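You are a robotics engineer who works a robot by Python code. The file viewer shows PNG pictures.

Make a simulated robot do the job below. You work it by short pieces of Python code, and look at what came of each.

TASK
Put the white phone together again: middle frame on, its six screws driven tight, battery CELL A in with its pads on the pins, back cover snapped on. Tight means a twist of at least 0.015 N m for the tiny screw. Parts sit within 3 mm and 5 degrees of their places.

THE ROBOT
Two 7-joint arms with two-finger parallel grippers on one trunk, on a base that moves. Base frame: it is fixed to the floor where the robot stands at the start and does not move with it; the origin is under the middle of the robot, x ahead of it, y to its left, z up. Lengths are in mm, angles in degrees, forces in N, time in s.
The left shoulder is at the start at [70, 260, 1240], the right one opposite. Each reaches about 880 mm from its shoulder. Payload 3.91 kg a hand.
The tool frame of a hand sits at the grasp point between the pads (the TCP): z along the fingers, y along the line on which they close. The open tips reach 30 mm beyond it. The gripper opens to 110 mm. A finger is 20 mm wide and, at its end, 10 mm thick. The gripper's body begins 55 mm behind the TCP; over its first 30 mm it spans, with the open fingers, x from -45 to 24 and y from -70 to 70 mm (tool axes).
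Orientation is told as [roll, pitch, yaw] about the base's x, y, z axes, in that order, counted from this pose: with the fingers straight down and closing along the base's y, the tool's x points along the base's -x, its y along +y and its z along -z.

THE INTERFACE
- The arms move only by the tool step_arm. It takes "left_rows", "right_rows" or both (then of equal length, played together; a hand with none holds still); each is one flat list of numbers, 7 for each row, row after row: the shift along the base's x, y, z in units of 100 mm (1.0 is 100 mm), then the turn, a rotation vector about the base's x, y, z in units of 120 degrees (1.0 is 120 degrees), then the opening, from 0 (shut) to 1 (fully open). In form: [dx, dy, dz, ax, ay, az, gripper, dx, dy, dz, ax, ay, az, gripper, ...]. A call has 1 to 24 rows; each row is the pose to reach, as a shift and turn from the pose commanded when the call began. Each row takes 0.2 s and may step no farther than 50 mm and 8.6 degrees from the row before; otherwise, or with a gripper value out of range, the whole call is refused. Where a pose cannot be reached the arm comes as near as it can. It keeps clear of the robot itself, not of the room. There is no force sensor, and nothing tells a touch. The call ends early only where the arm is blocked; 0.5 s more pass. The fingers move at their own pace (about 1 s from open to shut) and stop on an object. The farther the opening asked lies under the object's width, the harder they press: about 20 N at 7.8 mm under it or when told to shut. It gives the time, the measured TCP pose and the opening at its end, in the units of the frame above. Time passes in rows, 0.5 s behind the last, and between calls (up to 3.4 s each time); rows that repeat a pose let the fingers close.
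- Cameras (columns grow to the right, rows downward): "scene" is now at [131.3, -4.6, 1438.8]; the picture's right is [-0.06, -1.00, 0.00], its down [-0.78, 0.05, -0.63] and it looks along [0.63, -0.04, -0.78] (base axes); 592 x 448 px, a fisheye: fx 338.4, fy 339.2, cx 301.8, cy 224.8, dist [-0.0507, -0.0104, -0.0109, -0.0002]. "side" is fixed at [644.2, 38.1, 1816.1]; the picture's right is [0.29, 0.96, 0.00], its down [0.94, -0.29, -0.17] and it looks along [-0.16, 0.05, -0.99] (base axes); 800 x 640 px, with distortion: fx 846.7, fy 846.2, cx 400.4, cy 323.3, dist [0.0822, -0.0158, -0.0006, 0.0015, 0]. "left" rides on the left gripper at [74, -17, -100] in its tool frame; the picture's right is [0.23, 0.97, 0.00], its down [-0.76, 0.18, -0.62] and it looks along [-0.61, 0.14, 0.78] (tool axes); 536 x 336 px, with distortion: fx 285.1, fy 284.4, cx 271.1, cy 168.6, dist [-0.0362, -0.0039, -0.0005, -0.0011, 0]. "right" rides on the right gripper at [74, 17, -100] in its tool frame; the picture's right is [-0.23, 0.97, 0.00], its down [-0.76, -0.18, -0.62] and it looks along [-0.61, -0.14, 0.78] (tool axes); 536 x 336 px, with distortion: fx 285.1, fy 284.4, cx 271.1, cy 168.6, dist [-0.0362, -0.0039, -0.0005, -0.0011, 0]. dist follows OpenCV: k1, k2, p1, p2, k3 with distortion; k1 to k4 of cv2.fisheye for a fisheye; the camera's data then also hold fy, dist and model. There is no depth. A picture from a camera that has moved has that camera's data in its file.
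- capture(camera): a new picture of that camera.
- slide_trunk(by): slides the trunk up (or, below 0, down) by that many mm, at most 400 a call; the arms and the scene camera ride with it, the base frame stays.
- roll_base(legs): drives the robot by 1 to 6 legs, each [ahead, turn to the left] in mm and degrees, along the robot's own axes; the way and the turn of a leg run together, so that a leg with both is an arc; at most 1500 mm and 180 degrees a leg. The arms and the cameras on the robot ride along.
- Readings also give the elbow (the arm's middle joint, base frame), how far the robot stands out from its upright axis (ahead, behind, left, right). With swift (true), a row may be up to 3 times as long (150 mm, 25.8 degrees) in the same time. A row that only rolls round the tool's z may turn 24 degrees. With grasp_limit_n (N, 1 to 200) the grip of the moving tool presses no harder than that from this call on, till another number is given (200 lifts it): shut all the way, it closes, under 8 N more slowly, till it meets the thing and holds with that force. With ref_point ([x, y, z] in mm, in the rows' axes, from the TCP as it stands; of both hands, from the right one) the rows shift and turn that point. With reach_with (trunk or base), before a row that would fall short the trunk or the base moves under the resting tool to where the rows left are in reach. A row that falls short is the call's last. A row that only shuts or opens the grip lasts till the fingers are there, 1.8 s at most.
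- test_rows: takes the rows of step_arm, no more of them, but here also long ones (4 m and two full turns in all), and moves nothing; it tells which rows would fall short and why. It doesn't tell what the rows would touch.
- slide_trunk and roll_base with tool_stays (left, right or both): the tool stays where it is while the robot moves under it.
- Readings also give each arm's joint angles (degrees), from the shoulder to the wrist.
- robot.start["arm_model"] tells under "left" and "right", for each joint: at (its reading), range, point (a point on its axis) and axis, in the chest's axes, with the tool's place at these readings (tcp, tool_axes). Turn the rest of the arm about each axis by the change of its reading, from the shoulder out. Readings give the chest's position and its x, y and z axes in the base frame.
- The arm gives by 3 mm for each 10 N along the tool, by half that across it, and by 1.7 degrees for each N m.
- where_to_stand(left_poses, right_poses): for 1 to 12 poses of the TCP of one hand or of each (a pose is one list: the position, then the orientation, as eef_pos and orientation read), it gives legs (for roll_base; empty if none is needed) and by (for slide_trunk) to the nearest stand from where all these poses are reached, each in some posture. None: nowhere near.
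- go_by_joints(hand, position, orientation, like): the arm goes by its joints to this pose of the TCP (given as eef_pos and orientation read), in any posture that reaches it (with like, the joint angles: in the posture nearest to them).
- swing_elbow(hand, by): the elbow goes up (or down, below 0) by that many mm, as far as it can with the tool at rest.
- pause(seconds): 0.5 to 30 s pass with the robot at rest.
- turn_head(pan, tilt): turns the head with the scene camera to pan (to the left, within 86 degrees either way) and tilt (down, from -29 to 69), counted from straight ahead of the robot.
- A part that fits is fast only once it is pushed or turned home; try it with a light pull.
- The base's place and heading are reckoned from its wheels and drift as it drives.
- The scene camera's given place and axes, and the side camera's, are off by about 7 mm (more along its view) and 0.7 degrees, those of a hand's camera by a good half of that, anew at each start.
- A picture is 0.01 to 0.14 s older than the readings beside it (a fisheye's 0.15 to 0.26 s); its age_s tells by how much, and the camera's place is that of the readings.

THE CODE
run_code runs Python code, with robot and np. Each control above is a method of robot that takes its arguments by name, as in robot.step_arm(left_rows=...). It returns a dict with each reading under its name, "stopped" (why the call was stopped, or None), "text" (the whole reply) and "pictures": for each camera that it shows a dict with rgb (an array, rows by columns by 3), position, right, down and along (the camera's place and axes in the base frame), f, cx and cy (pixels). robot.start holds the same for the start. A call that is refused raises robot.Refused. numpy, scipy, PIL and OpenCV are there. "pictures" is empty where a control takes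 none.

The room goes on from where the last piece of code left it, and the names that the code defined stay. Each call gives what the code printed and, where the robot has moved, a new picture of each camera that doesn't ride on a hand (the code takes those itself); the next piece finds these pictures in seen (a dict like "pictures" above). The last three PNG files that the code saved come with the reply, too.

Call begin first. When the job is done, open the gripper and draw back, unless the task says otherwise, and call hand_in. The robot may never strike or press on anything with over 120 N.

Request:
begin()

```text
The code runs in /workdir/runs/start0.
time: 0.0
left_eef_pos: [521.2, 361.6, 1210.2]
left_orientation: [0.0, 0.0, 0.0]
left_width: 109.9
left_joint angles: [137.9, 36.3, -127.8, 92.3, -83.7, 36.5, 135.3]
left_elbow: [297.2, 460.1, 1466.4]
right_eef_pos: [373.3, -100.5, 1152.8]
right_orientation: [0.1, 0.1, 0.0]
right_width: 110.2
right_joint angles: [118.1, 17.1, -84.2, 127.8, -83.6, 29.6, -156.1]
right_elbow: [394.0, -344.6, 1415.3]
trunk travel left (down, up): [-750.0, 190.0]
robot x, y, heading: [-3.1, -1.0, 0.0]
stands out: [576.0, 284.0, 548.0, 410.0]
chest position: [-0.1, 0.4, 1240.0]
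chest axes: [[1.0, 0.0, -0.0002], [0.0, 1.0, -0.0001], [0.0002, 0.0001, 1.0]]
head pan, tilt: [-3.4, 51.0]
at 0 s; pictures: scene, side
```

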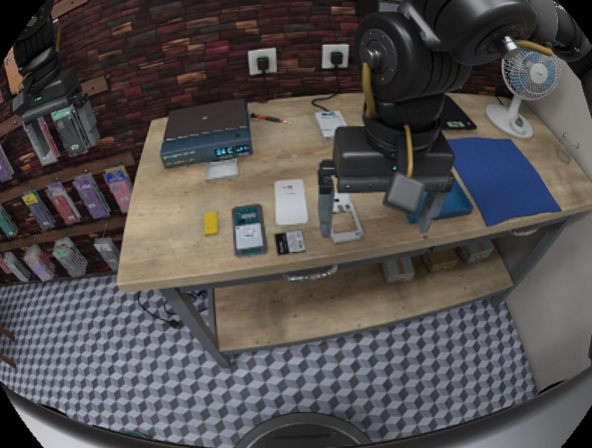

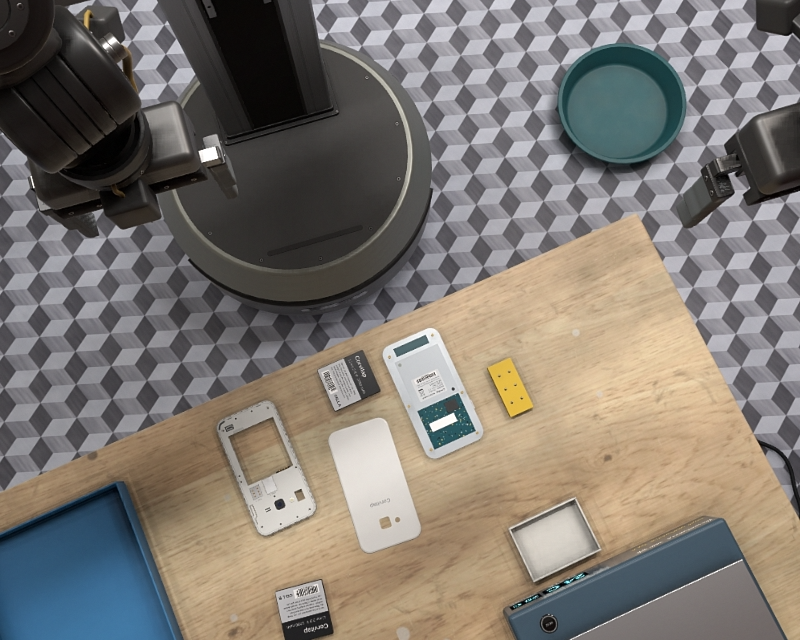

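```python
import cv2, json, os
from PIL import Image
print(os.getcwd(), os.listdir('.'))
for k,v in robot.start.items():
    if k not in('pictures','text'): print(k, v)
for k,p in robot.start['pictures'].items():
    print(k,{a:b for a,b in p.items() if a!='rgb'})
def save(name,rgb,box=None,scale=1):
    im=Image.fromarray(np.asarray(rgb).astype(np.uint8))
    if box: im=im.crop(box)
    if scale!=1: im=im.resize((int(im.width*scale),int(im.height*scale)),Image.BICUBIC)
    im.save(name)
save('a.png',robot.start['pictures']['side']['rgb'],(200,300,620,640),3)
save('b.png',robot.start['pictures']['scene']['rgb'],(140,60,500,280),3.5)
```

```text
/workdir/runs/start0 ['now.json', '.link', '.new', '.mark', '.shown', 'printed.txt', 'pics']
stopped None
time 0.0
left_eef_pos [521.2, 361.6, 1210.2]
left_orientation [0.0, 0.0, 0.0]
left_width 109.9
left_joint angles [137.9, 36.3, -127.8, 92.3, -83.7, 36.5, 135.3]
left_elbow [297.2, 460.1, 1466.4]
right_eef_pos [373.3, -100.5, 1152.8]
right_orientation [0.1, 0.1, 0.0]
right_width 110.2
right_joint angles [118.1, 17.1, -84.2, 127.8, -83.6, 29.6, -156.1]
right_elbow [394.0, -344.6, 1415.3]
trunk travel left (down, up) [-750.0, 190.0]
robot x, y, heading [-3.1, -1.0, 0.0]
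stands out [576.0, 284.0, 548.0, 410.0]
chest position [-0.1, 0.4, 1240.0]
chest axes [[1.0, 0.0, -0.0002], [0.0, 1.0, -0.0001], [0.0002, 0.0001, 1.0]]
head pan, tilt [-3.4, 51.0]
arm_model {'left': {'at': [137.89, 36.3, -127.84, 92.33, -83.65, 36.5, 135.29], 'range': [[-66.0, 170.0], [-23.0, 147.0], [-147.0, 147.0], [2.0, 144.0], [-84.0, 84.0], [-115.0, 115.0], [-172.0, 172.0]], 'point': [[69.8, 187.7, 0.1], [69.8, 260.0, 0.1], [131.1, 327.2, 68.0], [298.1, 464.3, 224.4], [488.9, 328.6, 222.3], [521.7, 361.1, 159.9], [521.7, 361.1, 104.9]], 'axis': [[0.0, -1.0, -0.0001], [-0.742, -0.0001, 0.6704], [-0.5403, -0.5919, -0.598], [0.3425, 0.4945, -0.7989], [-0.5711, -0.5656, -0.5949], [-0.7036, 0.7106, -0.0001], [-0.0002, 0.0, 1.0]], 'slides': [False, False, False, False, False, False, False], 'tcp': [521.7, 361.1, -30.1], 'tool_axes': [[-1.0, 0.0, -0.0002], [0.0, 1.0, 0.0], [0.0002, 0.0, -1.0]]}, 'right': {'at': [118.05, 17.1, -84.15, 127.83, -83.65, 29.64, -156.14], 'range': [[-66.0, 170.0], [-23.0, 147.0], [-147.0, 147.0], [2.0, 144.0], [-84.0, 84.0], [-115.0, 115.0], [-172.0, 172.0]], 'point': [[69.8, -187.9, 0.1], [69.8, -260.3, 0.1], [165.5, -293.7, 51.1], [395.5, -342.1, 177.2], [338.6, -115.1, 170.3], [373.7, -99.6, 102.9], [373.7, -99.5, 47.9]], 'axis': [[0.0, -1.0, -0.0001], [0.4704, 0.0001, -0.8824], [0.8434, -0.2941, 0.4496], [-0.4944, -0.0974, 0.8638], [0.7951, 0.3509, 0.4947], [-0.4038, 0.9148, 0.0001], [0.0002, 0.0002, -1.0]], 'slides': [False, False, False, False, False, False, False], 'tcp': [373.7, -99.5, -87.1], 'tool_axes': [[-1.0, 0.0007, -0.0002], [0.0007, 1.0, 0.0002], [0.0002, 0.0002, -1.0]]}}
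scene {'position': array([ 131.3,   -4.6, 1438.8]), 'right': array([-5.870e-02, -9.983e-01,  1.000e-04]), 'down': array([-0.776 ,  0.0456, -0.6291]), 'along': array([ 0.6281, -0.037 , -0.7773]), 'f': 338.4, 'cx': 301.8, 'cy': 224.8, 'fy': 339.2, 'dist': array([-0.0507, -0.0104, -0.0109, -0.0002]), 'model': 'fisheye', 'age_s': 0.208}
right {'position': array([ 300.7,  -82.7, 1253.4]), 'right': array([2.277e-01, 9.737e-01, 6.000e-04]), 'down': array([ 0.7611, -0.1783,  0.6237]), 'along': array([ 0.6075, -0.1416, -0.7817]), 'f': 285.1, 'cx': 271.1, 'cy': 168.6, 'fy': 284.4, 'dist': array([-0.0362, -0.0039, -0.0005, -0.0011,  0.    ]), 'model': 'radial', 'age_s': 0.052}
left {'position': array([ 449.6,  344.1, 1309.8]), 'right': array([-0.2253,  0.9743, -0.0014]), 'down': array([0.7625, 0.1772, 0.6222]), 'along': array([ 0.6065,  0.1392, -0.7829]), 'f': 285.1, 'cx': 271.1, 'cy': 168.6, 'fy': 284.4, 'dist': array([-0.0362, -0.0039, -0.0005, -0.0011,  0.    ]), 'model': 'radial', 'age_s': 0.039}
side {'position': array([ 644.2,   38.1, 1816.1]), 'right': array([0.2948, 0.9556, 0.    ]), 'down': array([ 0.9416, -0.2905, -0.1701]), 'along': array([-0.1625,  0.0501, -0.9854]), 'f': 846.7, 'cx': 400.4, 'cy': 323.3, 'fy': 846.2, 'dist': array([ 0.0822, -0.0158, -0.0006,  0.0015,  0.    ]), 'model': 'radial', 'age_s': 0.045}
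at 0 s; pictures: a.png, b.png
```

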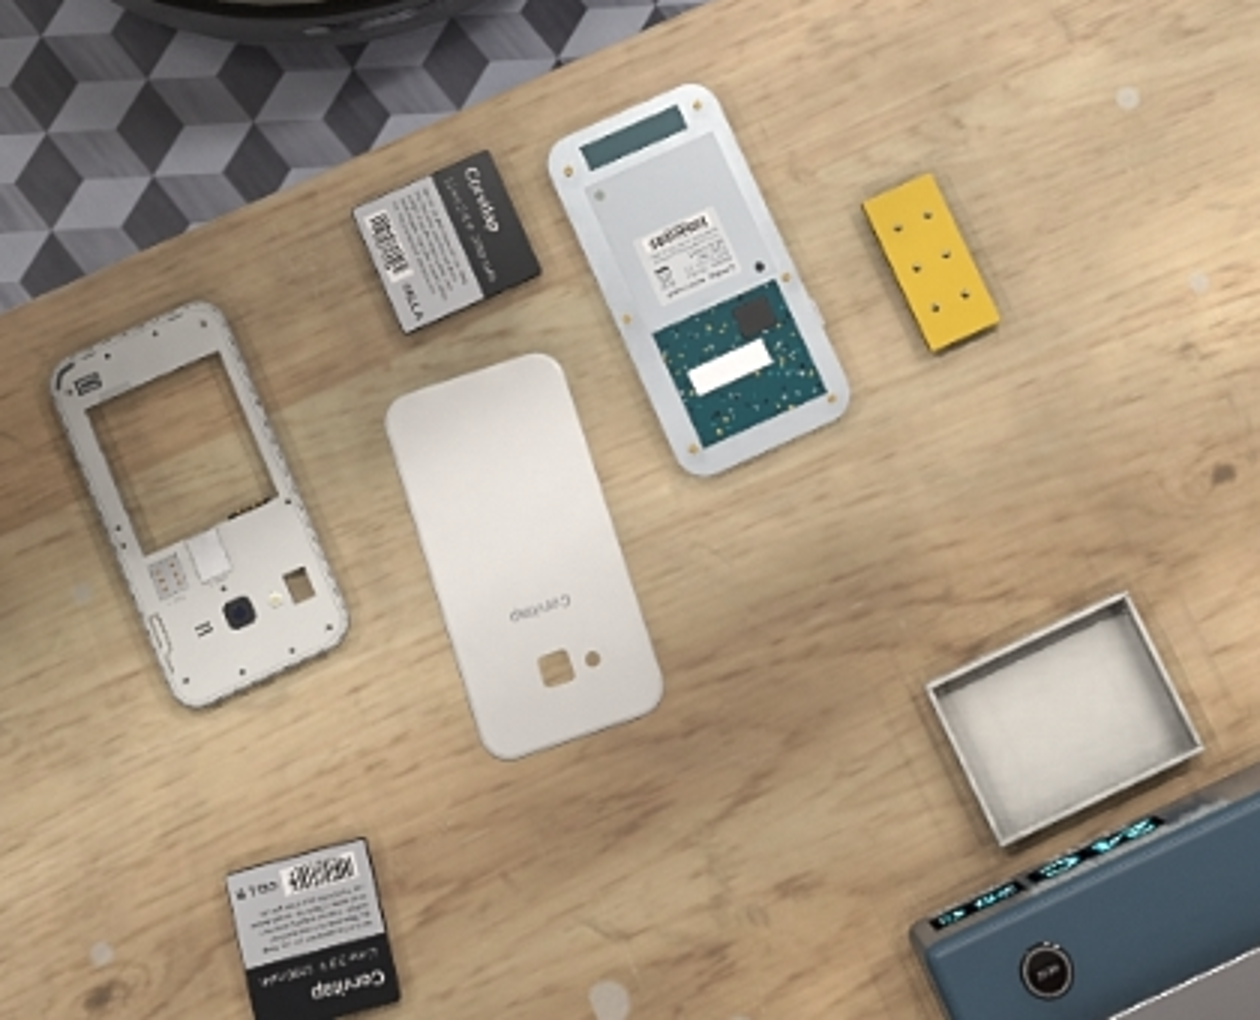

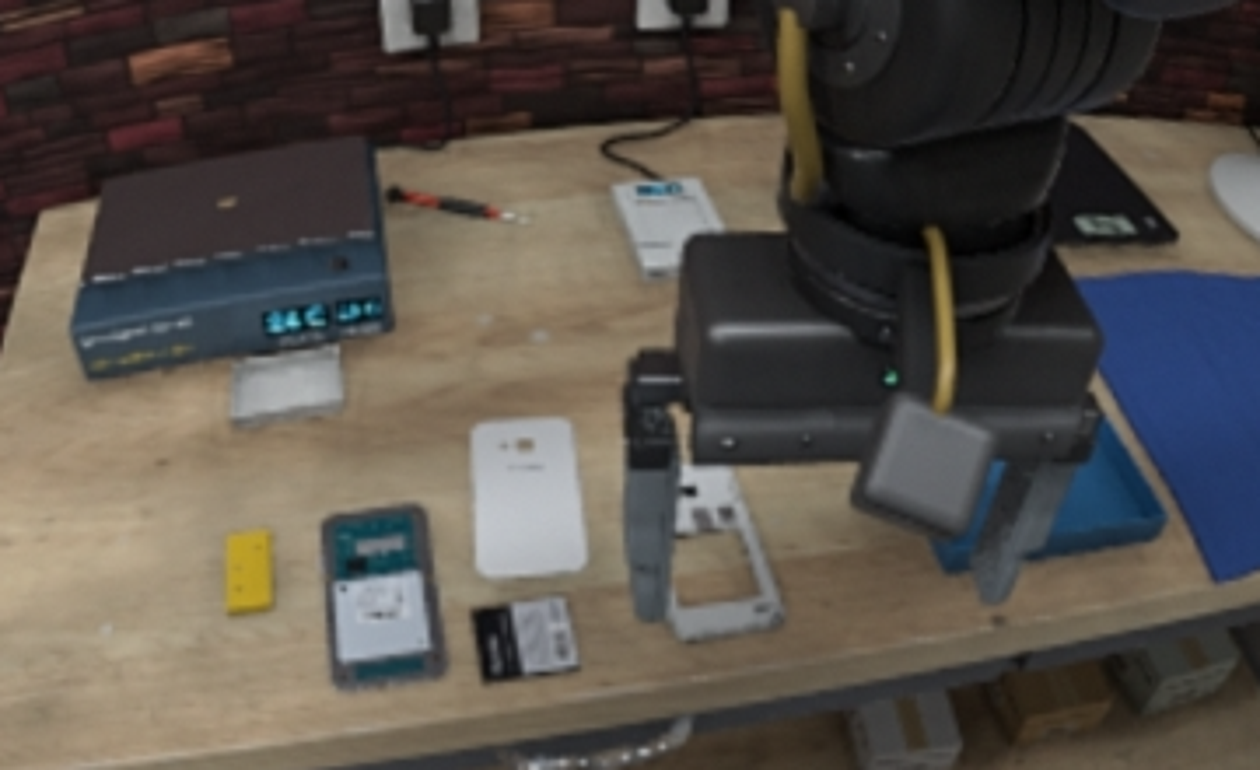

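```python
from scipy.spatial.transform import Rotation as Rot
from scipy.optimize import least_squares
np.set_printoptions(precision=2,suppress=True,linewidth=150)
R0=np.diag([-1.,1,-1])
def o2R(o): return Rot.from_euler('xyz',o,degrees=True).as_matrix()@R0
def R2o(R): return Rot.from_matrix(R@R0).as_euler('xyz',degrees=True)
def camR(p):
    M=np.array([p['right'],p['down'],p['along']],float).T
    u,s,vt=np.linalg.svd(M); return u@vt
def Kof(p): return np.array([[p['f'],0,p['cx']],[0,p['fy'],p['cy']],[0,0,1.]])
def undist(p,uv):
    uv=np.asarray(uv,float).reshape(-1,1,2)
    if p['model']=='fisheye': n=cv2.fisheye.undistortPoints(uv,Kof(p),np.array(p['dist'],float))
    else: n=cv2.undistortPointsIter(uv,Kof(p),np.array(p['dist'],float),None,None,(cv2.TERM_CRITERIA_COUNT|cv2.TERM_CRITERIA_EPS,50,1e-9))
    return n.reshape(-1,2)
def ray(p,uv):
    n=undist(p,uv); d=np.c_[n,np.ones(len(n))]@camR(p).T
    return d/np.linalg.norm(d,axis=1,keepdims=True)
def onz(p,uv,z):
    d=ray(p,uv); c=np.array(p['position'],float)
    r=c+d*((z-c[2])/d[:,2])[:,None]
    return r[0] if np.ndim(uv)==1 else r
def proj(p,X):
    X=np.asarray(X,float); one=X.ndim==1
    Xc=(X.reshape(-1,3)-np.array(p['position']))@camR(p)
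    if p['model']=='fisheye': uv,_=cv2.fisheye.projectPoints(Xc.reshape(-1,1,3),np.zeros(3),np.zeros(3),Kof(p),np.array(p['dist'],float))
    else: uv,_=cv2.projectPoints(Xc.reshape(-1,1,3),np.zeros(3),np.zeros(3),Kof(p),np.array(p['dist'],float))
    uv=uv.reshape(-1,2); return uv[0] if one else uv
def tri(obs):
    A=np.zeros((3,3));b=np.zeros(3)
    for p,uv in obs:
        d=ray(p,uv)[0];M=np.eye(3)-np.outer(d,d);A+=M;b+=M@np.array(p['position'])
    X=np.linalg.solve(A,b)
    return X,[proj(p,X)-np.array(uv) for p,uv in obs]
S0=robot.start['pictures']['side'];C0=robot.start['pictures']['scene']
sa=lambda x,y:(200+(x+.5)/3-.5,300+(y+.5)/3-.5); sb=lambda x,y:(140+(x+.5)/3.5-.5,60+(y+.5)/3.5-.5)
for n,a,b in [('cam hole',(556,667),(526,445)),('yellow',(931,262),(249,568)),('batA',(446,241),(526,638)),('chip',(754,318),(357,566))]:
    print(n,*tri([(S0,sa(*a)),(C0,sb(*b))]))
save('a.png',robot.start['pictures']['right']['rgb'],None,2)
save('b.png',robot.start['pictures']['left']['rgb'],None,2)
```

```text
cam hole [691.88  -1.93 886.41] [array([-7.21,  2.52]), array([-3.47,  0.31])]
yellow [595.46 172.53 888.22] [array([-5.38,  2.79]), array([-2.97,  0.24])]
batA [534.72   3.77 885.79] [array([-7.01,  2.39]), array([-4.  ,  0.35])]
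chip [595.45 104.51 885.06] [array([-5.77,  2.59]), array([-3.18,  0.27])]
at 0 s; pictures: a.png, b.png
```

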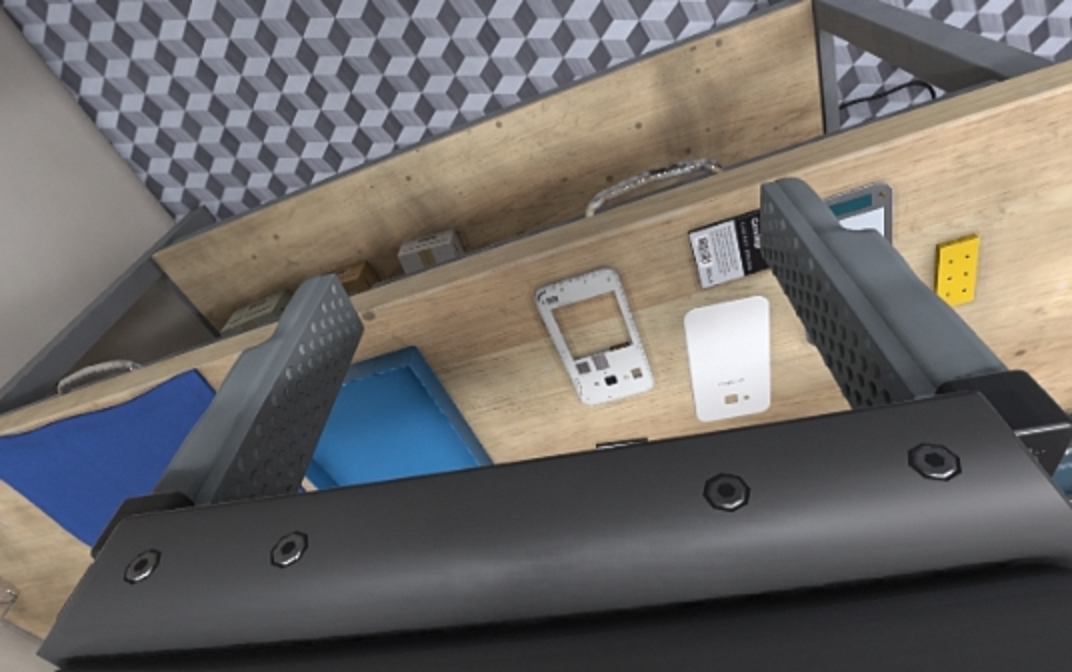

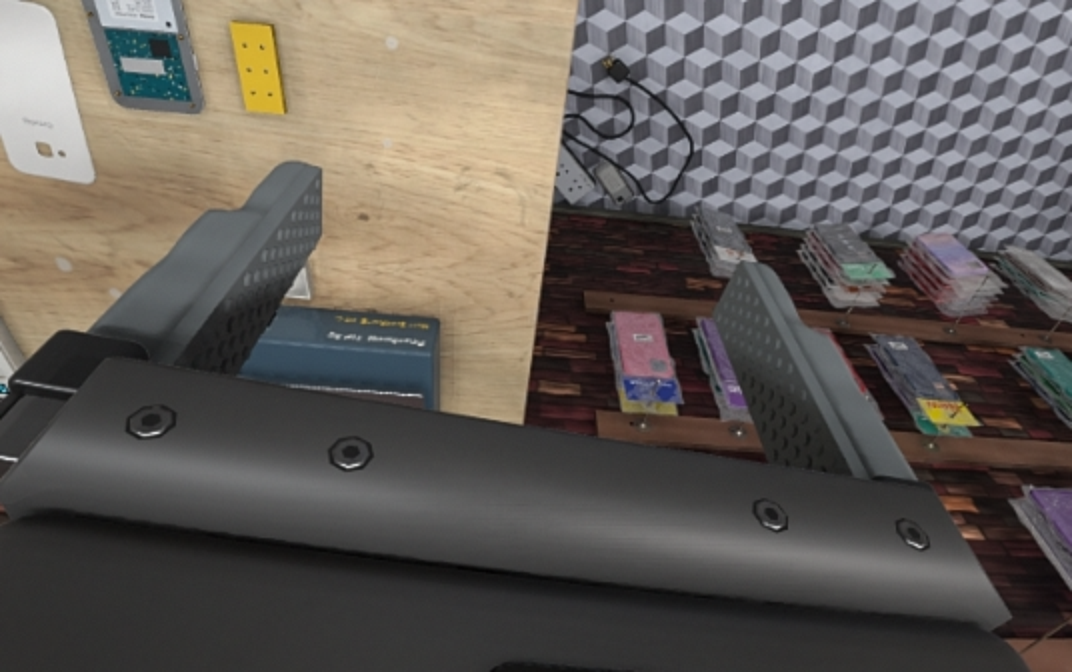

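```python
import time
ST={'last':robot.start}
CMD={h:dict(p=np.array(robot.start[h+'_eef_pos'],float),R=o2R([0,0,0]),g=1.0) for h in('left','right')}
def meas(h,r=None):
    r=r or ST['last']; return np.array(r[h+'_eef_pos'],float),o2R(r[h+'_orientation'])
def show(h=None):
    r=ST['last']
    for k in ([h] if h else ['left','right']):
        print(k,'t',r['time'],'pos',r[k+'_eef_pos'],'ori',r[k+'_orientation'],'w',r[k+'_width'],'cmd',CMD[k]['p'],R2o(CMD[k]['R']),'J',r[k+'_joint angles'])
def plan(h,p=None,R=None,g=None,step=40,astep=8,n=None):
    c=CMD[h]; p=c['p'] if p is None else np.array(p,float); R=c['R'] if R is None else (o2R(R) if np.ndim(R)==1 else R)
    rv=Rot.from_matrix(R@c['R'].T).as_rotvec(); d=p-c['p']
    n=n or int(max(1,np.ceil(np.linalg.norm(d)/step),np.ceil(np.degrees(np.linalg.norm(rv))/astep)))
    g=c['g'] if g is None else g
    return [(c['p']+d*(i+1)/n,Rot.from_rotvec(rv*(i+1)/n).as_matrix()@c['R'],g) for i in range(n)]
def rows_of(h,poses):
    c=CMD[h]; out=[]
    for p,R,g in poses:
        out+=list((p-c['p'])/100)+list(np.degrees(Rot.from_matrix(R@c['R'].T).as_rotvec())/120)+[float(g)]
    return [float(x) for x in out]
def play(h,poses,**kw):
    for i in range(0,len(poses),24):
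        ch=poses[i:i+24]
        r=robot.step_arm(**{h+'_rows':rows_of(h,ch)},**kw); ST['last']=r
        if r['stopped']:
            print('STOPPED',r['stopped']); print(r['text'])
            p,R=meas(h); CMD[h]=dict(p=p,R=R,g=ch[-1][2]); return False
        CMD[h]=dict(p=ch[-1][0].copy(),R=ch[-1][1].copy(),g=ch[-1][2])
    return True
def go(h,p=None,R=None,g=None,step=40,astep=8,n=None,**kw):
    return play(h,plan(h,p,R,g,step,astep,n),**kw)
def test(h,p=None,R=None):
    r=robot.test_rows(**{h+'_rows':rows_of(h,plan(h,p,R,n=1))}); print(r['text'])
def cap(cam):
    r=robot.capture(camera=cam); p=r['pictures'][cam]
    return p
r=robot.capture(camera='right'); print(r.keys()); print(r['text'])
test('right',[520,-60,1050],[0,0,0])
test('left',[560,150,1050],[0,0,0])
```

```text
dict_keys(['stopped', 'text', 'taken', 'pictures'])
taken
every row is in reach
every row is in reach
at 0 s; pictures: scene, side
```

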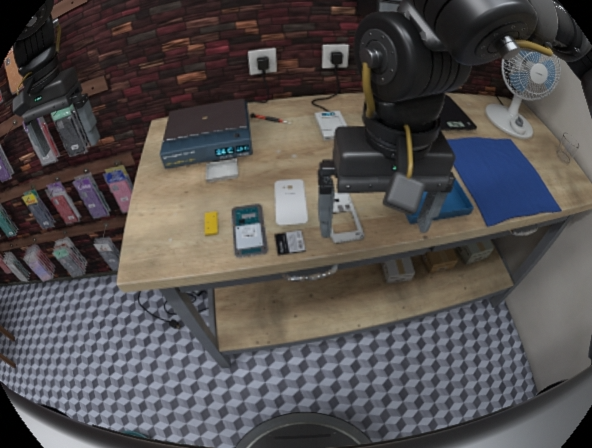

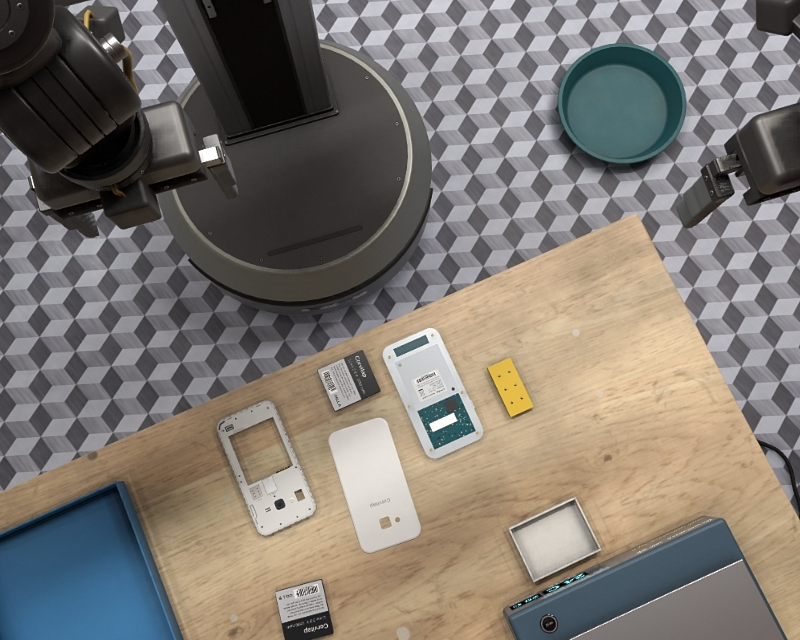

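```python
LOG=[]
def snap(cam,tag=''):
    p=dict(cap(cam)); 
    if cam in('left','right'):
        p['tp'],p['tR']=meas(cam); p['cp'],p['cR']=CMD[cam]['p'].copy(),CMD[cam]['R'].copy(); p['J']=ST['last'][cam+'_joint angles']
    p['cam']=cam;p['tag']=tag;LOG.append(p);p['id']=len(LOG)-1; return p
go('right',[560,-110,1050],[0,0,0]); show('right')
go('right',[580,-110,980],[0,0,0]); show('right')
p=snap('right'); save('a.png',p['rgb'],None,2.3); print(p['id'],p['position'])
go('right',[540,0,980],[0,0,0]); show('right')
p=snap('right'); save('b.png',p['rgb'],None,2.3); print(p['id'],p['position'])
go('right',[570,110,980],[0,0,0]); show('right')
p=snap('right'); save('c.png',p['rgb'],None,2.3); print(p['id'],p['position'])
```

```text
right t 1.8 pos [531.6, -108.3, 1065.2] ori [0.1, 0.1, 0.0] w 110.2 cmd [ 560. -110. 1050.] [0. 0. 0.] J [131.9, -0.2, -146.4, 100.4, -29.3, 33.1, -173.0]
right t 2.7 pos [535.9, -105.0, 1041.9] ori [0.0, -0.1, -0.5] w 110.2 cmd [ 580. -110.  980.] [0. 0. 0.] J [128.8, -0.8, -146.9, 99.3, -29.2, 30.8, -172.6]
0 [ 462.3  -88.3 1142.4]
right t 3.8 pos [493.3, 4.4, 1045.8] ori [0.0, -0.1, -0.6] w 110.2 cmd [540.   0. 980.] [0. 0. 0.] J [127.8, -10.0, -134.7, 96.9, -34.9, 31.6, -161.9]
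1 [ 419.7   21.6 1146.6]
right t 5.3 pos [524.2, 103.5, 1042.6] ori [-0.1, 0.0, -0.5] w 110.2 cmd [570. 110. 980.] [0. 0. 0.] J [118.2, -22.0, -127.6, 69.9, -50.6, 40.2, -172.0]
2 [ 449.9  121.7 1142.7]
at 5 s; pictures: scene, side, a.png, b.png, c.png
```

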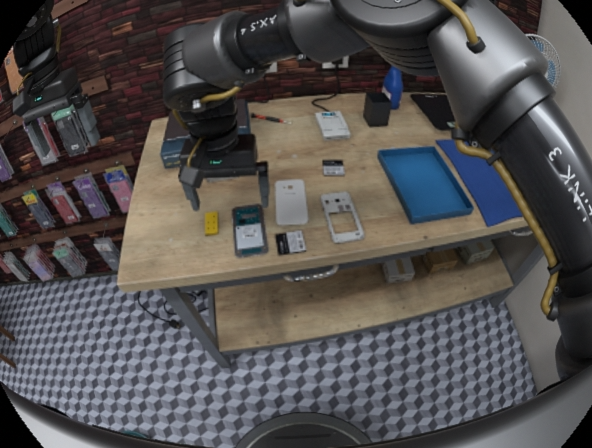

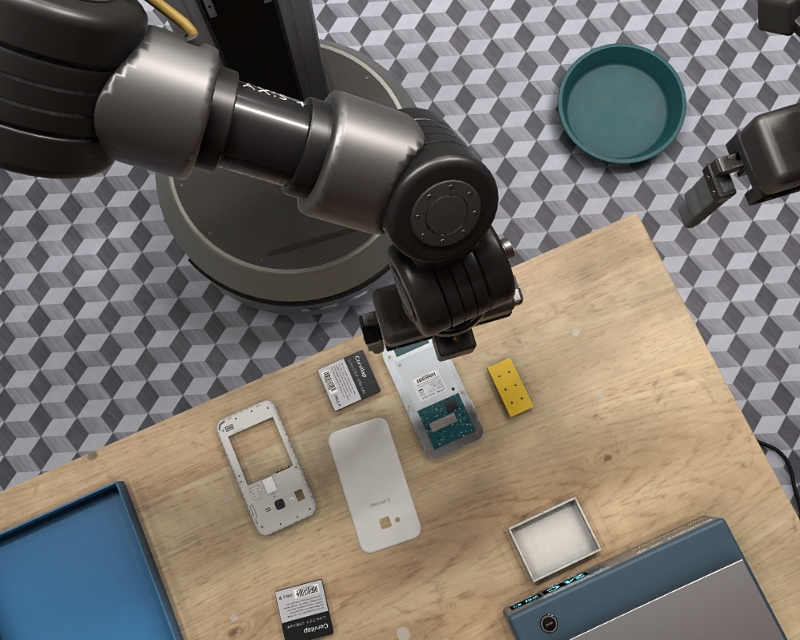

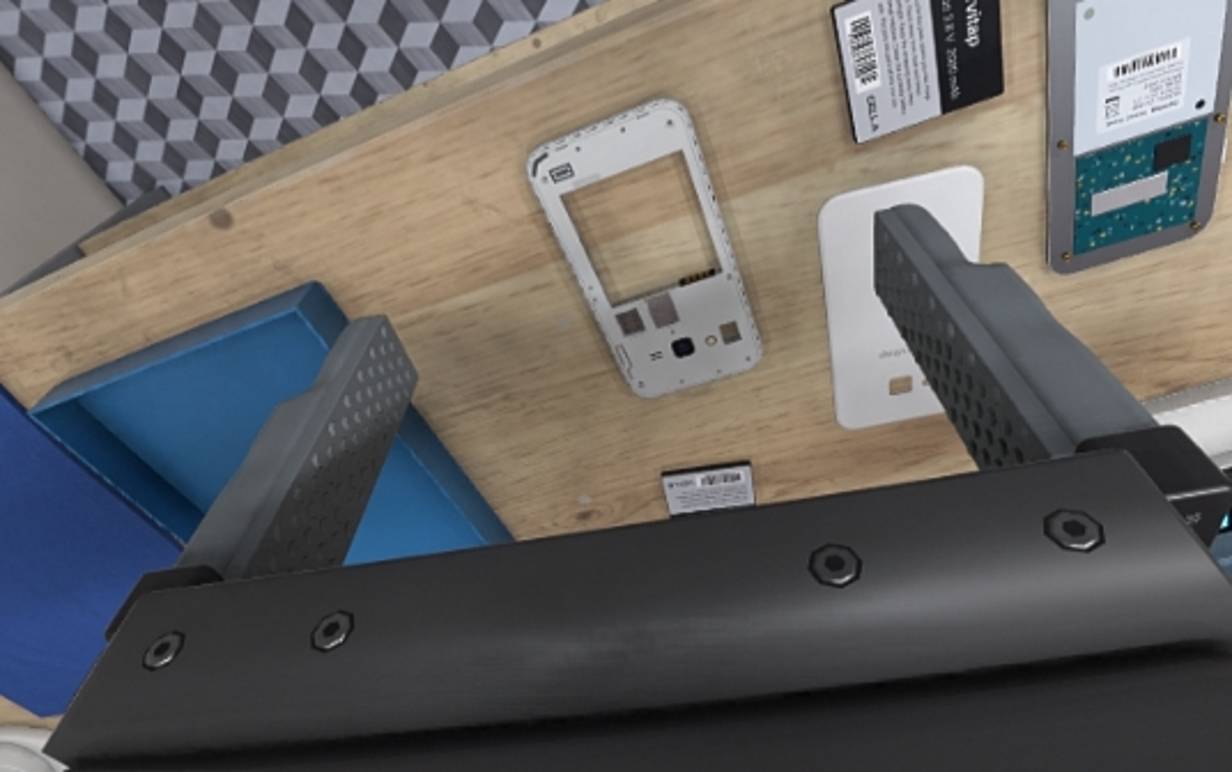

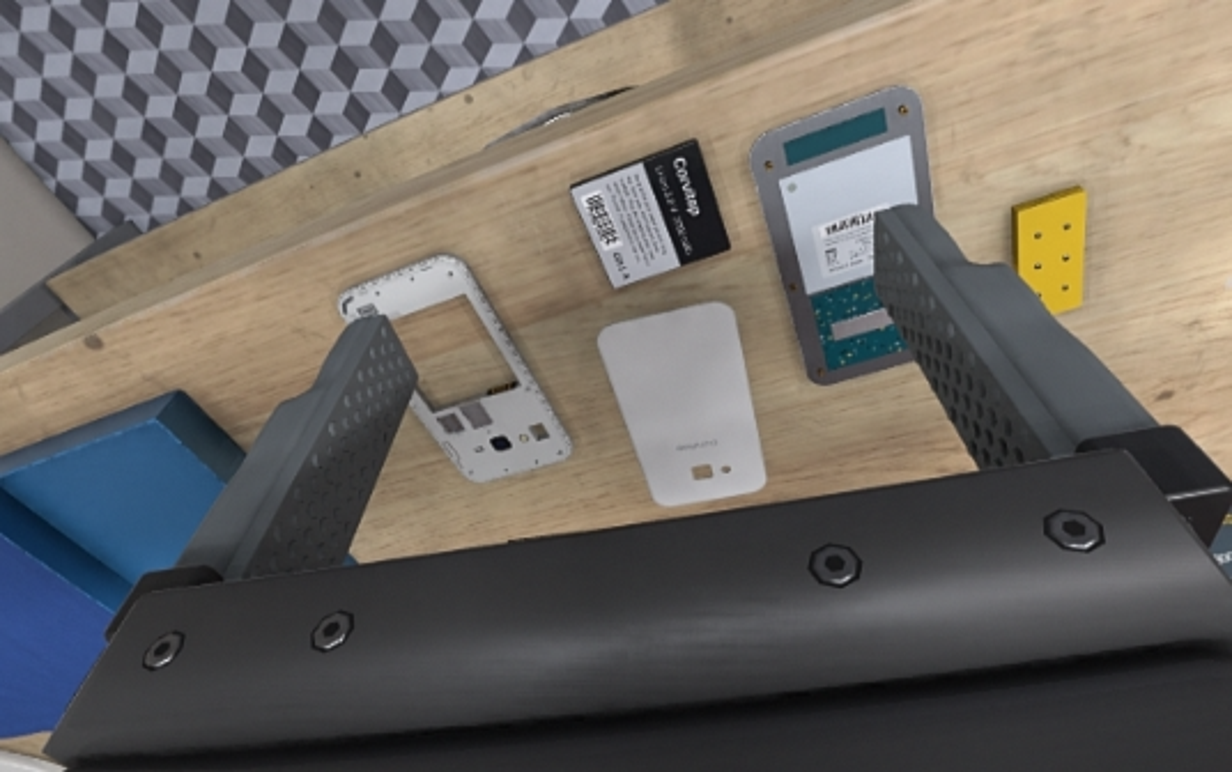

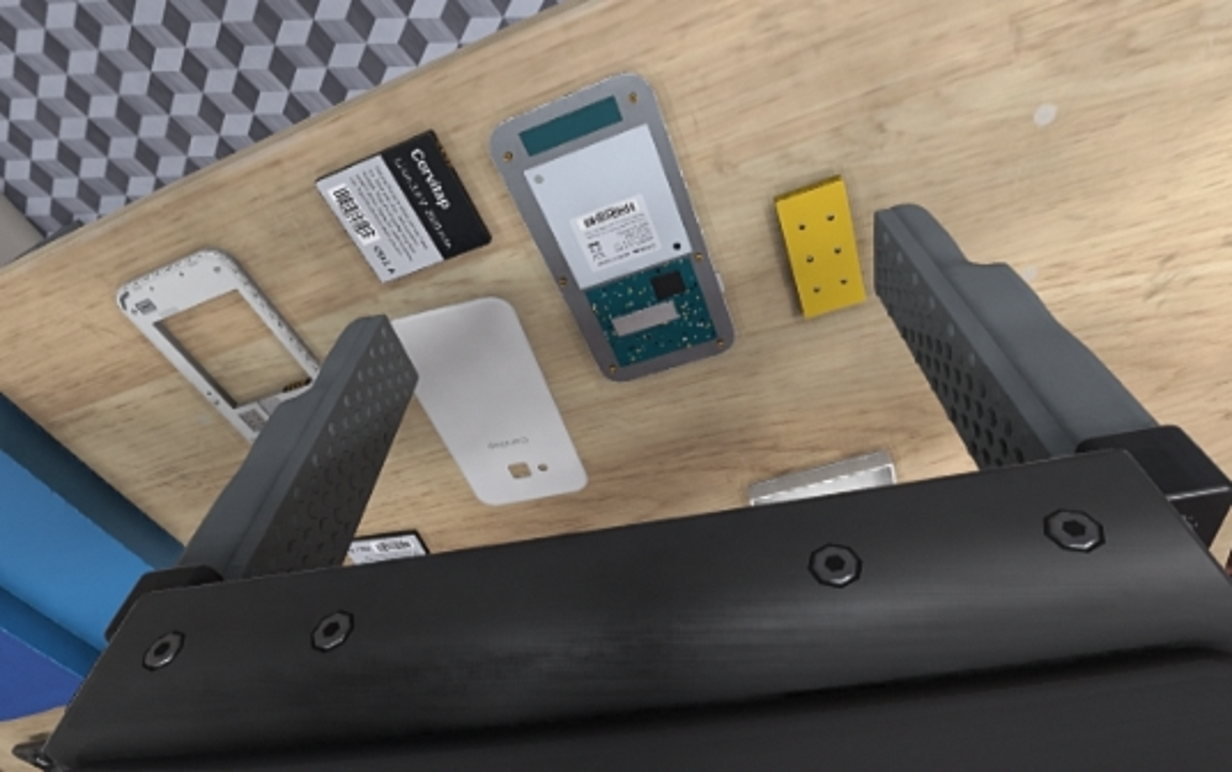

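```python
print(ST['last']['text']); print([k for k in ST['last'].keys()])
print(open('now.json').read()[:1500])
```

```text
time: 5.3
left_eef_pos: [521.2, 362.1, 1210.0]
left_orientation: [0.0, 0.0, 0.0]
left_width: 109.9
left_joint angles: [137.8, 36.3, -127.9, 92.3, -83.6, 36.4, 135.3]
left_elbow: [296.6, 465.5, 1464.7]
right_eef_pos: [524.2, 103.5, 1042.6]
right_orientation: [-0.1, 0.0, -0.5]
right_width: 110.2
right_joint angles: [118.2, -22.0, -127.6, 69.9, -50.6, 40.2, -172.0]
right_elbow: [380.6, -92.8, 1385.4]
right hand out of reach, approached as far as the arm can: row 3 (row 3: the arm would meet the robot's body; short by 10.0 mm and 0.0 degrees)
right joints allow a turn about the tool's z of: [360.0, 0.0]
trunk travel left (down, up): [-750.0, 190.0]
robot x, y, heading: [-3.1, -1.0, 0.0]
stands out: [576.0, 284.0, 549.0, 334.0]
chest position: [0.3, 0.8, 1241.1]
chest axes: [[1.0, 0.0, 0.0], [0.0, 1.0, -0.0004], [0.0, 0.0004, 1.0]]
head pan, tilt: [-3.4, 51.0]
['stopped', 'text', 'time', 'left_eef_pos', 'left_orientation', 'left_width', 'left_joint angles', 'left_elbow', 'right_eef_pos', 'right_orientation', 'right_width', 'right_joint angles', 'right_elbow', 'right hand out of reach, approached as far as the arm can', "right joints allow a turn about the tool's z of", 'trunk travel left (down, up)', 'robot x, y, heading', 'stands out', 'chest position', 'chest axes', 'head pan, tilt', 'pictures']
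{"scene": "pics/013_scene", "side": "pics/013_side"}
at 5 s; pictures: none, as the robot has not moved
```

```python
import re
AM=robot.start['arm_model']
def FKc(h,q,full=False):
    m=AM[h]; T=np.eye(4); pts=[]
    for i in range(7):
        a=np.array(m['axis'][i]);a=a/np.linalg.norm(a);pt=np.array(m['point'][i])
        pts.append(T[:3,:3]@pt+T[:3,3])
        Ri=Rot.from_rotvec(a*np.radians(q[i]-m['at'][i])).as_matrix()
        Ti=np.eye(4);Ti[:3,:3]=Ri;Ti[:3,3]=pt-Ri@pt; T=T@Ti
    p=T[:3,:3]@np.array(m['tcp'])+T[:3,3]; R=T[:3,:3]@np.array(m['tool_axes']).T
    return (p,R,np.array(pts)) if full else (p,R)
def FK(h,q,chest=None):
    c=np.array(ST['last']['chest position']) if chest is None else np.array(chest)
    p,R=FKc(h,q); return p+c,R
def IK(h,p,R,q0,chest=None,w=0.02,qref=None):
    rg=np.array(AM[h]['range']); R=o2R(R) if np.ndim(R)==1 else R
    qref=rg.mean(1) if qref is None else np.array(qref)
    def f(q):
        a,b=FK(h,q,chest)
        return np.r_[a-p,np.degrees(Rot.from_matrix(b@R.T).as_rotvec())*5,w*((q-qref)/(rg[:,1]-rg[:,0])*2)**2*20]
    s=least_squares(f,np.clip(q0,rg[:,0]+1,rg[:,1]-1),bounds=(rg[:,0],rg[:,1]),max_nfev=60)
    return s.x,np.linalg.norm(s.fun[:6])
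def sols(h,p,R,chest=None,n=12):
    rg=np.array(AM[h]['range']);rs=np.random.RandomState(0);out=[]
    for i in range(n):
        q,e=IK(h,np.array(p,float),R,rs.uniform(rg[:,0],rg[:,1]),chest)
        if e<1 and not any(np.abs(q-o).max()<15 for o in out): out.append(q)
    for q in out:
        c=np.array(ST['last']['chest position']) if chest is None else np.array(chest)
        print('   ',q.round(0),'elbow',(FKc(h,q,True)[2][3]+c).round(0),'margin',np.minimum(q-rg[:,0],rg[:,1]-q).round(0).min())
    return out
print(FK('right',ST['last']['right_joint angles'])[0])
def play(h,poses,**kw):
    for i in range(0,len(poses),24):
        ch=poses[i:i+24]
        r=robot.step_arm(**{h+'_rows':rows_of(h,ch)},**kw); ST['last']=r
        odd=[k+': '+str(r[k]) for k in r if k not in robot.start and 'joints allow' not in k and k!='pictures']
        if r['stopped'] or odd:
            print('NOTE',r['stopped'],odd)
            if r['stopped'] or any('reach' in o or 'block' in o for o in odd):
                p,R=meas(h); CMD[h]=dict(p=p,R=R,g=ch[-1][2]); return False
        CMD[h]=dict(p=ch[-1][0].copy(),R=ch[-1][1].copy(),g=ch[-1][2])
    return True
p,R=meas('right');CMD['right'].update(p=p,R=R)
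for cz in (1240,1340,1420):
  for h,p in (('right',[590,-100,910]),('right',[580,90,910]),('left',[580,90,910])):
    for yaw in (0,180):
        print(cz,h,p,yaw); sols(h,p,[0,0,yaw],[0,0,cz],8)
```

```text
[ 524.07  104.25 1043.92]
1240 right [590, -100, 910] 0
1240 right [590, -100, 910] 180
    [  92.    7. -110.   71.  -72.    8.  -25.] elbow [ 449. -278. 1243.] margin 12.0
1240 right [580, 90, 910] 0
1240 right [580, 90, 910] 180
1240 left [580, 90, 910] 0
1240 left [580, 90, 910] 180
    [  92.    7. -109.   73.  -73.    7.  -23.] elbow [ 449.  275. 1241.] margin 11.0
1340 right [590, -100, 910] 0
    [  33.  -10.  -10.   71.  -12. -106.   25.] elbow [ 297. -186. 1045.] margin 9.0
1340 right [590, -100, 910] 180
    [ 75.   5. -96.  55. -75.  -8. -40.] elbow [ 436. -264. 1239.] margin 9.0
    [  38.   -8.  -32.   64.   53. -108.  159.] elbow [ 321. -194. 1063.] margin 7.0
    [  35.  -13.    0.   68.  -39. -107. -135.] elbow [ 306. -177. 1054.] margin 8.0
1340 right [580, 90, 910] 0
1340 right [580, 90, 910] 180
1340 left [580, 90, 910] 0
    [  32.  -12.   -8.   73.  -20. -107.   32.] elbow [ 291.  178. 1043.] margin 8.0
1340 left [580, 90, 910] 180
    [ 75.   5. -95.  58. -76.  -9. -38.] elbow [ 435.  263. 1237.] margin 8.0
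    [  37.   -7.  -35.   67.   53. -109.  161.] elbow [ 315.  195. 1058.] margin 6.0
    [  33.  -13.   -2.   71.  -36. -108. -137.] elbow [ 296.  171. 1048.] margin 7.0
1420 right [590, -100, 910] 0
    [ 36.  -7. -10.  54. -37. -90.  49.] elbow [ 313. -208. 1133.] margin 16.0
1420 right [590, -100, 910] 180
    [ 67.  -0. -95.  37. -68. -10. -53.] elbow [ 416. -226. 1267.] margin 16.0
    [ 37. -16. -15.  48.  52. -86. 150.] elbow [ 310. -148. 1148.] margin 7.0
    [ 63.  -0. -79.  33. -72. -23. -63.] elbow [ 408. -228. 1251.] margin 12.0
    [  40.   -5.  -12.   47.  -52.  -85. -115.] elbow [ 332. -219. 1149.] margin 18.0
1420 right [580, 90, 910] 0
1420 right [580, 90, 910] 180
1420 left [580, 90, 910] 0
    [ 33.  -8. -11.  57. -33. -91.  46.] elbow [ 300.  201. 1124.] margin 15.0
1420 left [580, 90, 910] 180
    [ 67.  -0. -98.  42. -67.  -9. -48.] elbow [ 417.  229. 1269.] margin 17.0
    [ 35. -16. -18.  50.  53. -87. 150.] elbow [ 302.  146. 1142.] margin 7.0
    [ 62.   0. -81.  38. -72. -23. -58.] elbow [ 407.  231. 1249.] margin 12.0
    [  38.   -6.  -12.   50.  -53.  -87. -113.] elbow [ 324.  212. 1142.] margin 17.0
    [ 58.   0. -64.  36. -74. -38. -67.] elbow [ 398.  233. 1230.] margin 10.0
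at 5 s; pictures: none, as the robot has not moved
```

```python
C=seen['scene'] if 'scene' in seen else None
C=robot.capture(camera='scene')['pictures']['scene']; S=robot.capture(camera='side')['pictures']['side']
for n,uv in [('drv cap',(251,115)),('drv tip',(291,123)),('black cup',(377,122)),('batB',(333,167)),('edgeL',(118,287)),('edgeM',(300,262)),('edgeR',(560,215)),('heater FR',(252,154)),('heater BR',(247,112)),('meter',(331,125)),('back',(300,97))]:
    print(n,onz(C,uv,882))
for n,uv in [('corner',(636,217)),('edge',(0,490)),('frame',(266,468)),('phone',(433,393)),('cover',(375,485)),('bat',(349,381)),('yel',(510,388))]: print(n,onz(S,uv,882))
save('a.png',C['rgb'],(230,60,470,200),5)
def margin(h,p,R,chest,seeds):
    best=None;rg=np.array(AM[h]['range'])
    for q0 in seeds:
        q,e=IK(h,np.array(p,float),R,np.array(q0,float),chest,w=0.05)
        if e<1:
            m=np.minimum(q-rg[:,0],rg[:,1]-q)[:6].min()
            if best is None or m>best[0]: best=(m,q)
    return best
t=time.time()
for dz in (-340,-260,-180,-100):
    print('dz',dz)
    for y in (-400,-260,-130,0,130):
        row=''
        for x in (300,400,500,600,700):
            b=margin('right',[x,y,1240+dz],[0,0,150],[0,0,1240],[[92,7,-110,71,-72,8,-25],[120,10,-120,90,-50,30,0]])
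            row+=' %12s'%('-' if b is None else '%d(J7 %d)'%(b[0],b[1][6]))
        print(y,row)
print(time.time()-t)
```

```text
drv cap [1023.72   99.77  882.  ]
drv tip [966.28 -21.75 882.  ]
black cup [ 967.31 -281.85  882.  ]
batB [ 762.03 -119.63  882.  ]
edgeL [437.54 361.7  882.  ]
edgeM [488.49 -21.9  882.  ]
edgeR [ 574.08 -785.15  882.  ]
heater FR [827.61  85.8  882.  ]
heater BR [1043.63  113.67  882.  ]
meter [ 950.08 -138.02  882.  ]
back [1124.52  -56.84  882.  ]
corner [451.93 377.01 882.  ]
edge [ 536.67 -374.93  882.  ]
frame [ 599.34 -100.55  882.  ]
phone [575.34  96.95 882.  ]
cover [651.64   7.   882.  ]
bat [535.3   12.17 882.  ]
yel [594.99 179.7  882.  ]
dz -340
-400       4(J7 6)    13(J7 -2)   16(J7 -12)   18(J7 -24)            -
-260             -    16(J7 25)    20(J7 10)    20(J7 -5)    2(J7 -14)
-130      3(J7 66)    21(J7 43)    22(J7 24)     20(J7 5)            -
0     11(J7 71)    18(J7 50)    19(J7 30)     11(J7 9)            -
130             -     0(J7 46)            -            -            -
dz -260
-400             -      8(J7 2)    13(J7 -9)   16(J7 -21)            -
-260             -    10(J7 30)    19(J7 13)    19(J7 -2)    4(J7 -15)
-130             -    16(J7 47)    22(J7 28)     20(J7 9)     0(J7 -6)
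0     13(J7 76)    19(J7 54)    19(J7 34)    12(J7 14)            -
130             -     0(J7 52)     0(J7 24)            -            -
dz -180
-400             -      5(J7 3)    11(J7 -8)   13(J7 -21)            -
-260             -     9(J7 31)    17(J7 14)    18(J7 -1)    0(J7 -17)
-130             -    14(J7 49)    21(J7 29)    20(J7 10)            -
0     13(J7 77)    21(J7 55)    20(J7 36)    12(J7 15)            -
130      0(J7 72)     2(J7 54)     0(J7 28)            -            -
dz -100
-400             -      2(J7 0)    9(J7 -10)    5(J7 -24)            -
-260             -    12(J7 29)    16(J7 12)    13(J7 -3)            -
-130      0(J7 62)    17(J7 47)    20(J7 27)     17(J7 8)            -
0     15(J7 75)    23(J7 54)    19(J7 34)     9(J7 17)            -
130      4(J7 71)     4(J7 53)            -            -            -
21.369752168655396
at 5 s; pictures: a.png
```

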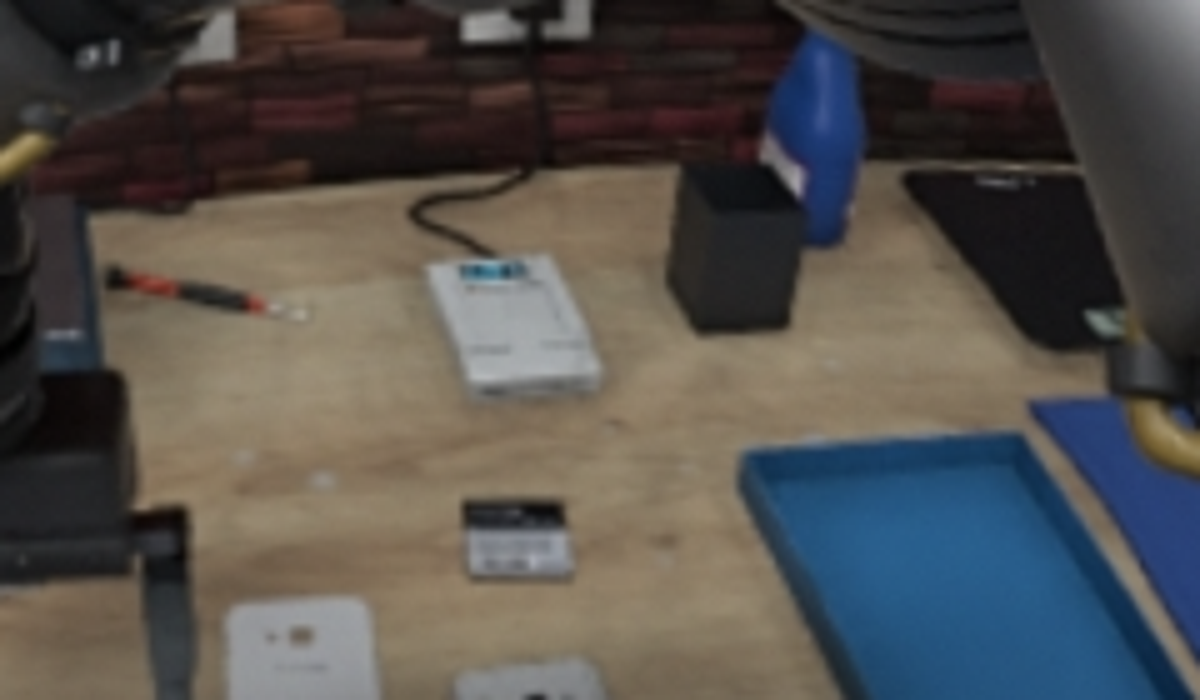

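```python
Rs=robot.start['pictures']['right']
print('shelf corner',*tri([(C0,(218,348)),(Rs,(405,1))]))
print('handle',*tri([(C0,(310,279)),(Rs,(326,85))]))
print('leg foot',onz(C0,(226,366),0))
for z in (150,250,350):
    print(z,[onz(S0,uv,z).round(0) for uv in [(190,262),(300,312),(380,285),(432,190),(430,150),(400,80),(160,170)]])
print('bowl',onz(S0,(622,104),100))
for yaw in (150,-150,-25,155):
    print(yaw,robot.where_to_stand(left_poses=[[995,40,910,0,0,yaw]])['text'],'|',robot.where_to_stand(right_poses=[[995,40,910,0,0,yaw]])['text'])
r=robot.turn_head(pan=0,tilt=69); ST['last']=r; print(r['text'][-300:])
```

```text
shelf corner [511.66 274.82 295.76] [array([-0.54, -0.69]), array([-0.75, -0.76])]
handle [488.96 -40.45 818.84] [array([-1.22, -1.57]), array([-1.89, -1.89])]
leg foot [520.41 305.18   0.  ]
150 [array([ 125., -245.,  150.]), array([288., -62., 150.]), array([283., 107., 150.]), array([124., 266., 150.]), array([ 41., 288., 150.]), array([-123.,  274.,  150.]), array([ -79., -253.,  150.])]
250 [array([ 156., -228.,  250.]), array([310., -56., 250.]), array([304., 103., 250.]), array([155., 253., 250.]), array([ 77., 273., 250.]), array([-77., 260., 250.]), array([ -36., -236.,  250.])]
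350 [array([ 187., -211.,  350.]), array([331., -50., 350.]), array([326.,  98., 350.]), array([186., 239., 350.]), array([113., 258., 350.]), array([-31., 245., 350.]), array([   7., -218.,  350.])]
bowl [ 47.57 715.03 100.  ]
150 legs: [[225.0, 0.0], [0.0, -60.0]]
by: 0.0 | legs: [[225.0, 0.0], [0.0, 60.0]]
by: 0.0
-150 legs: [[225.0, 0.0], [0.0, -60.0]]
by: 0.0 | legs: [[225.0, 0.0], [0.0, 60.0]]
by: 0.0
-25 legs: [[225.0, 0.0], [0.0, -60.0]]
by: 0.0 | legs: [[225.0, 0.0], [0.0, 60.0]]
by: 0.0
155 legs: [[225.0, 0.0], [0.0, -60.0]]
by: 0.0 | legs: [[225.0, 0.0], [0.0, 60.0]]
by: 0.0
ght_elbow: [379.4, -95.6, 1386.0]
trunk travel left (down, up): [-750.0, 190.0]
robot x, y, heading: [-3.1, -1.0, 0.0]
stands out: [577.0, 284.0, 549.0, 334.0]
chest position: [0.5, 0.5, 1241.1]
chest axes: [[1.0, 0.0, -0.0002], [0.0, 1.0, -0.0002], [0.0002, 0.0002, 1.0]]
head pan, tilt: [0.0, 68.7]
at 7 s; pictures: scene, side
```

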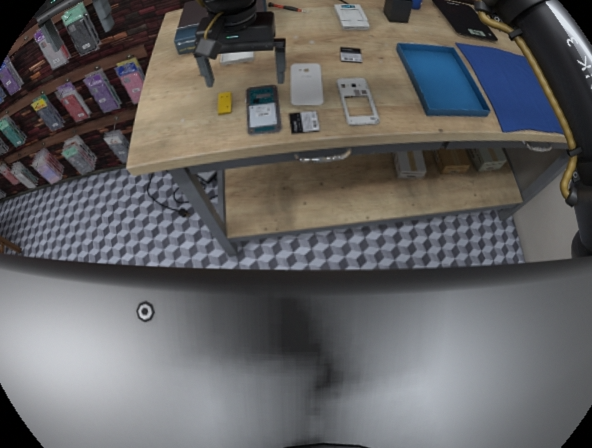

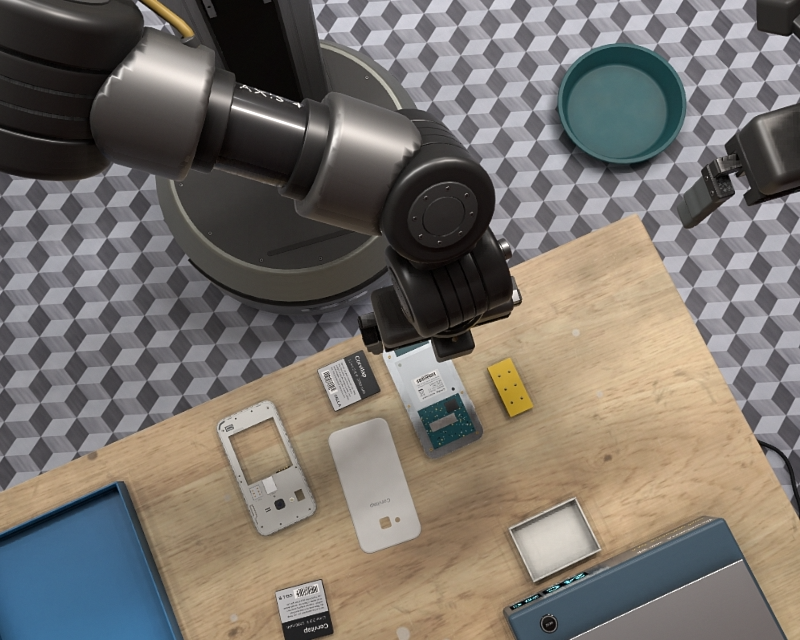

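```python
ST['last']=robot.turn_head(pan=-20,tilt=55)
go('right',[480,-60,1100],[0,0,-90]); show('right')
go('right',[480,-130,1100],[0,0,-179]); show('right')
r=robot.roll_base(legs=[[80,0],[0,28]]); ST['last']=r; print(r['text'])
```

```text
right t 10.7 pos [479.9, -59.2, 1102.4] ori [-0.1, -0.1, -90.3] w 110.2 cmd [ 480.  -60. 1100.] [  0.   0. -90.] J [120.7, 7.8, -109.6, 103.5, -68.2, 26.1, -84.3]
right t 13.4 pos [480.7, -130.0, 1101.7] ori [-0.1, -0.4, -179.3] w 110.2 cmd [ 480. -130. 1100.] [   0.    0. -179.] J [121.1, 18.0, -110.6, 109.7, -70.1, 24.6, -0.1]
time: 16.5
left_eef_pos: [364.1, 567.0, 1208.6]
left_orientation: [0.0, 0.0, 28.7]
left_width: 109.9
left_joint angles: [137.9, 36.3, -127.7, 92.3, -83.8, 36.5, 135.2]
left_elbow: [117.5, 548.7, 1463.7]
right_eef_pos: [563.0, 116.2, 1101.6]
right_orientation: [0.1, -0.3, -150.3]
right_width: 110.2
right_joint angles: [121.1, 17.8, -110.6, 109.6, -70.2, 24.7, -0.3]
right_elbow: [591.6, -117.7, 1421.6]
trunk travel left (down, up): [-750.0, 190.0]
robot x, y, heading: [79.8, 2.2, 28.5]
stands out: [582.0, 284.0, 548.0, 416.0]
chest position: [77.7, 0.3, 1240.1]
chest axes: [[0.8776, 0.4794, 0.0002], [-0.4794, 0.8776, 0.0002], [0.0, -0.0002, 1.0]]
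head pan, tilt: [-20.0, 54.9]
at 16 s; pictures: scene, side
```

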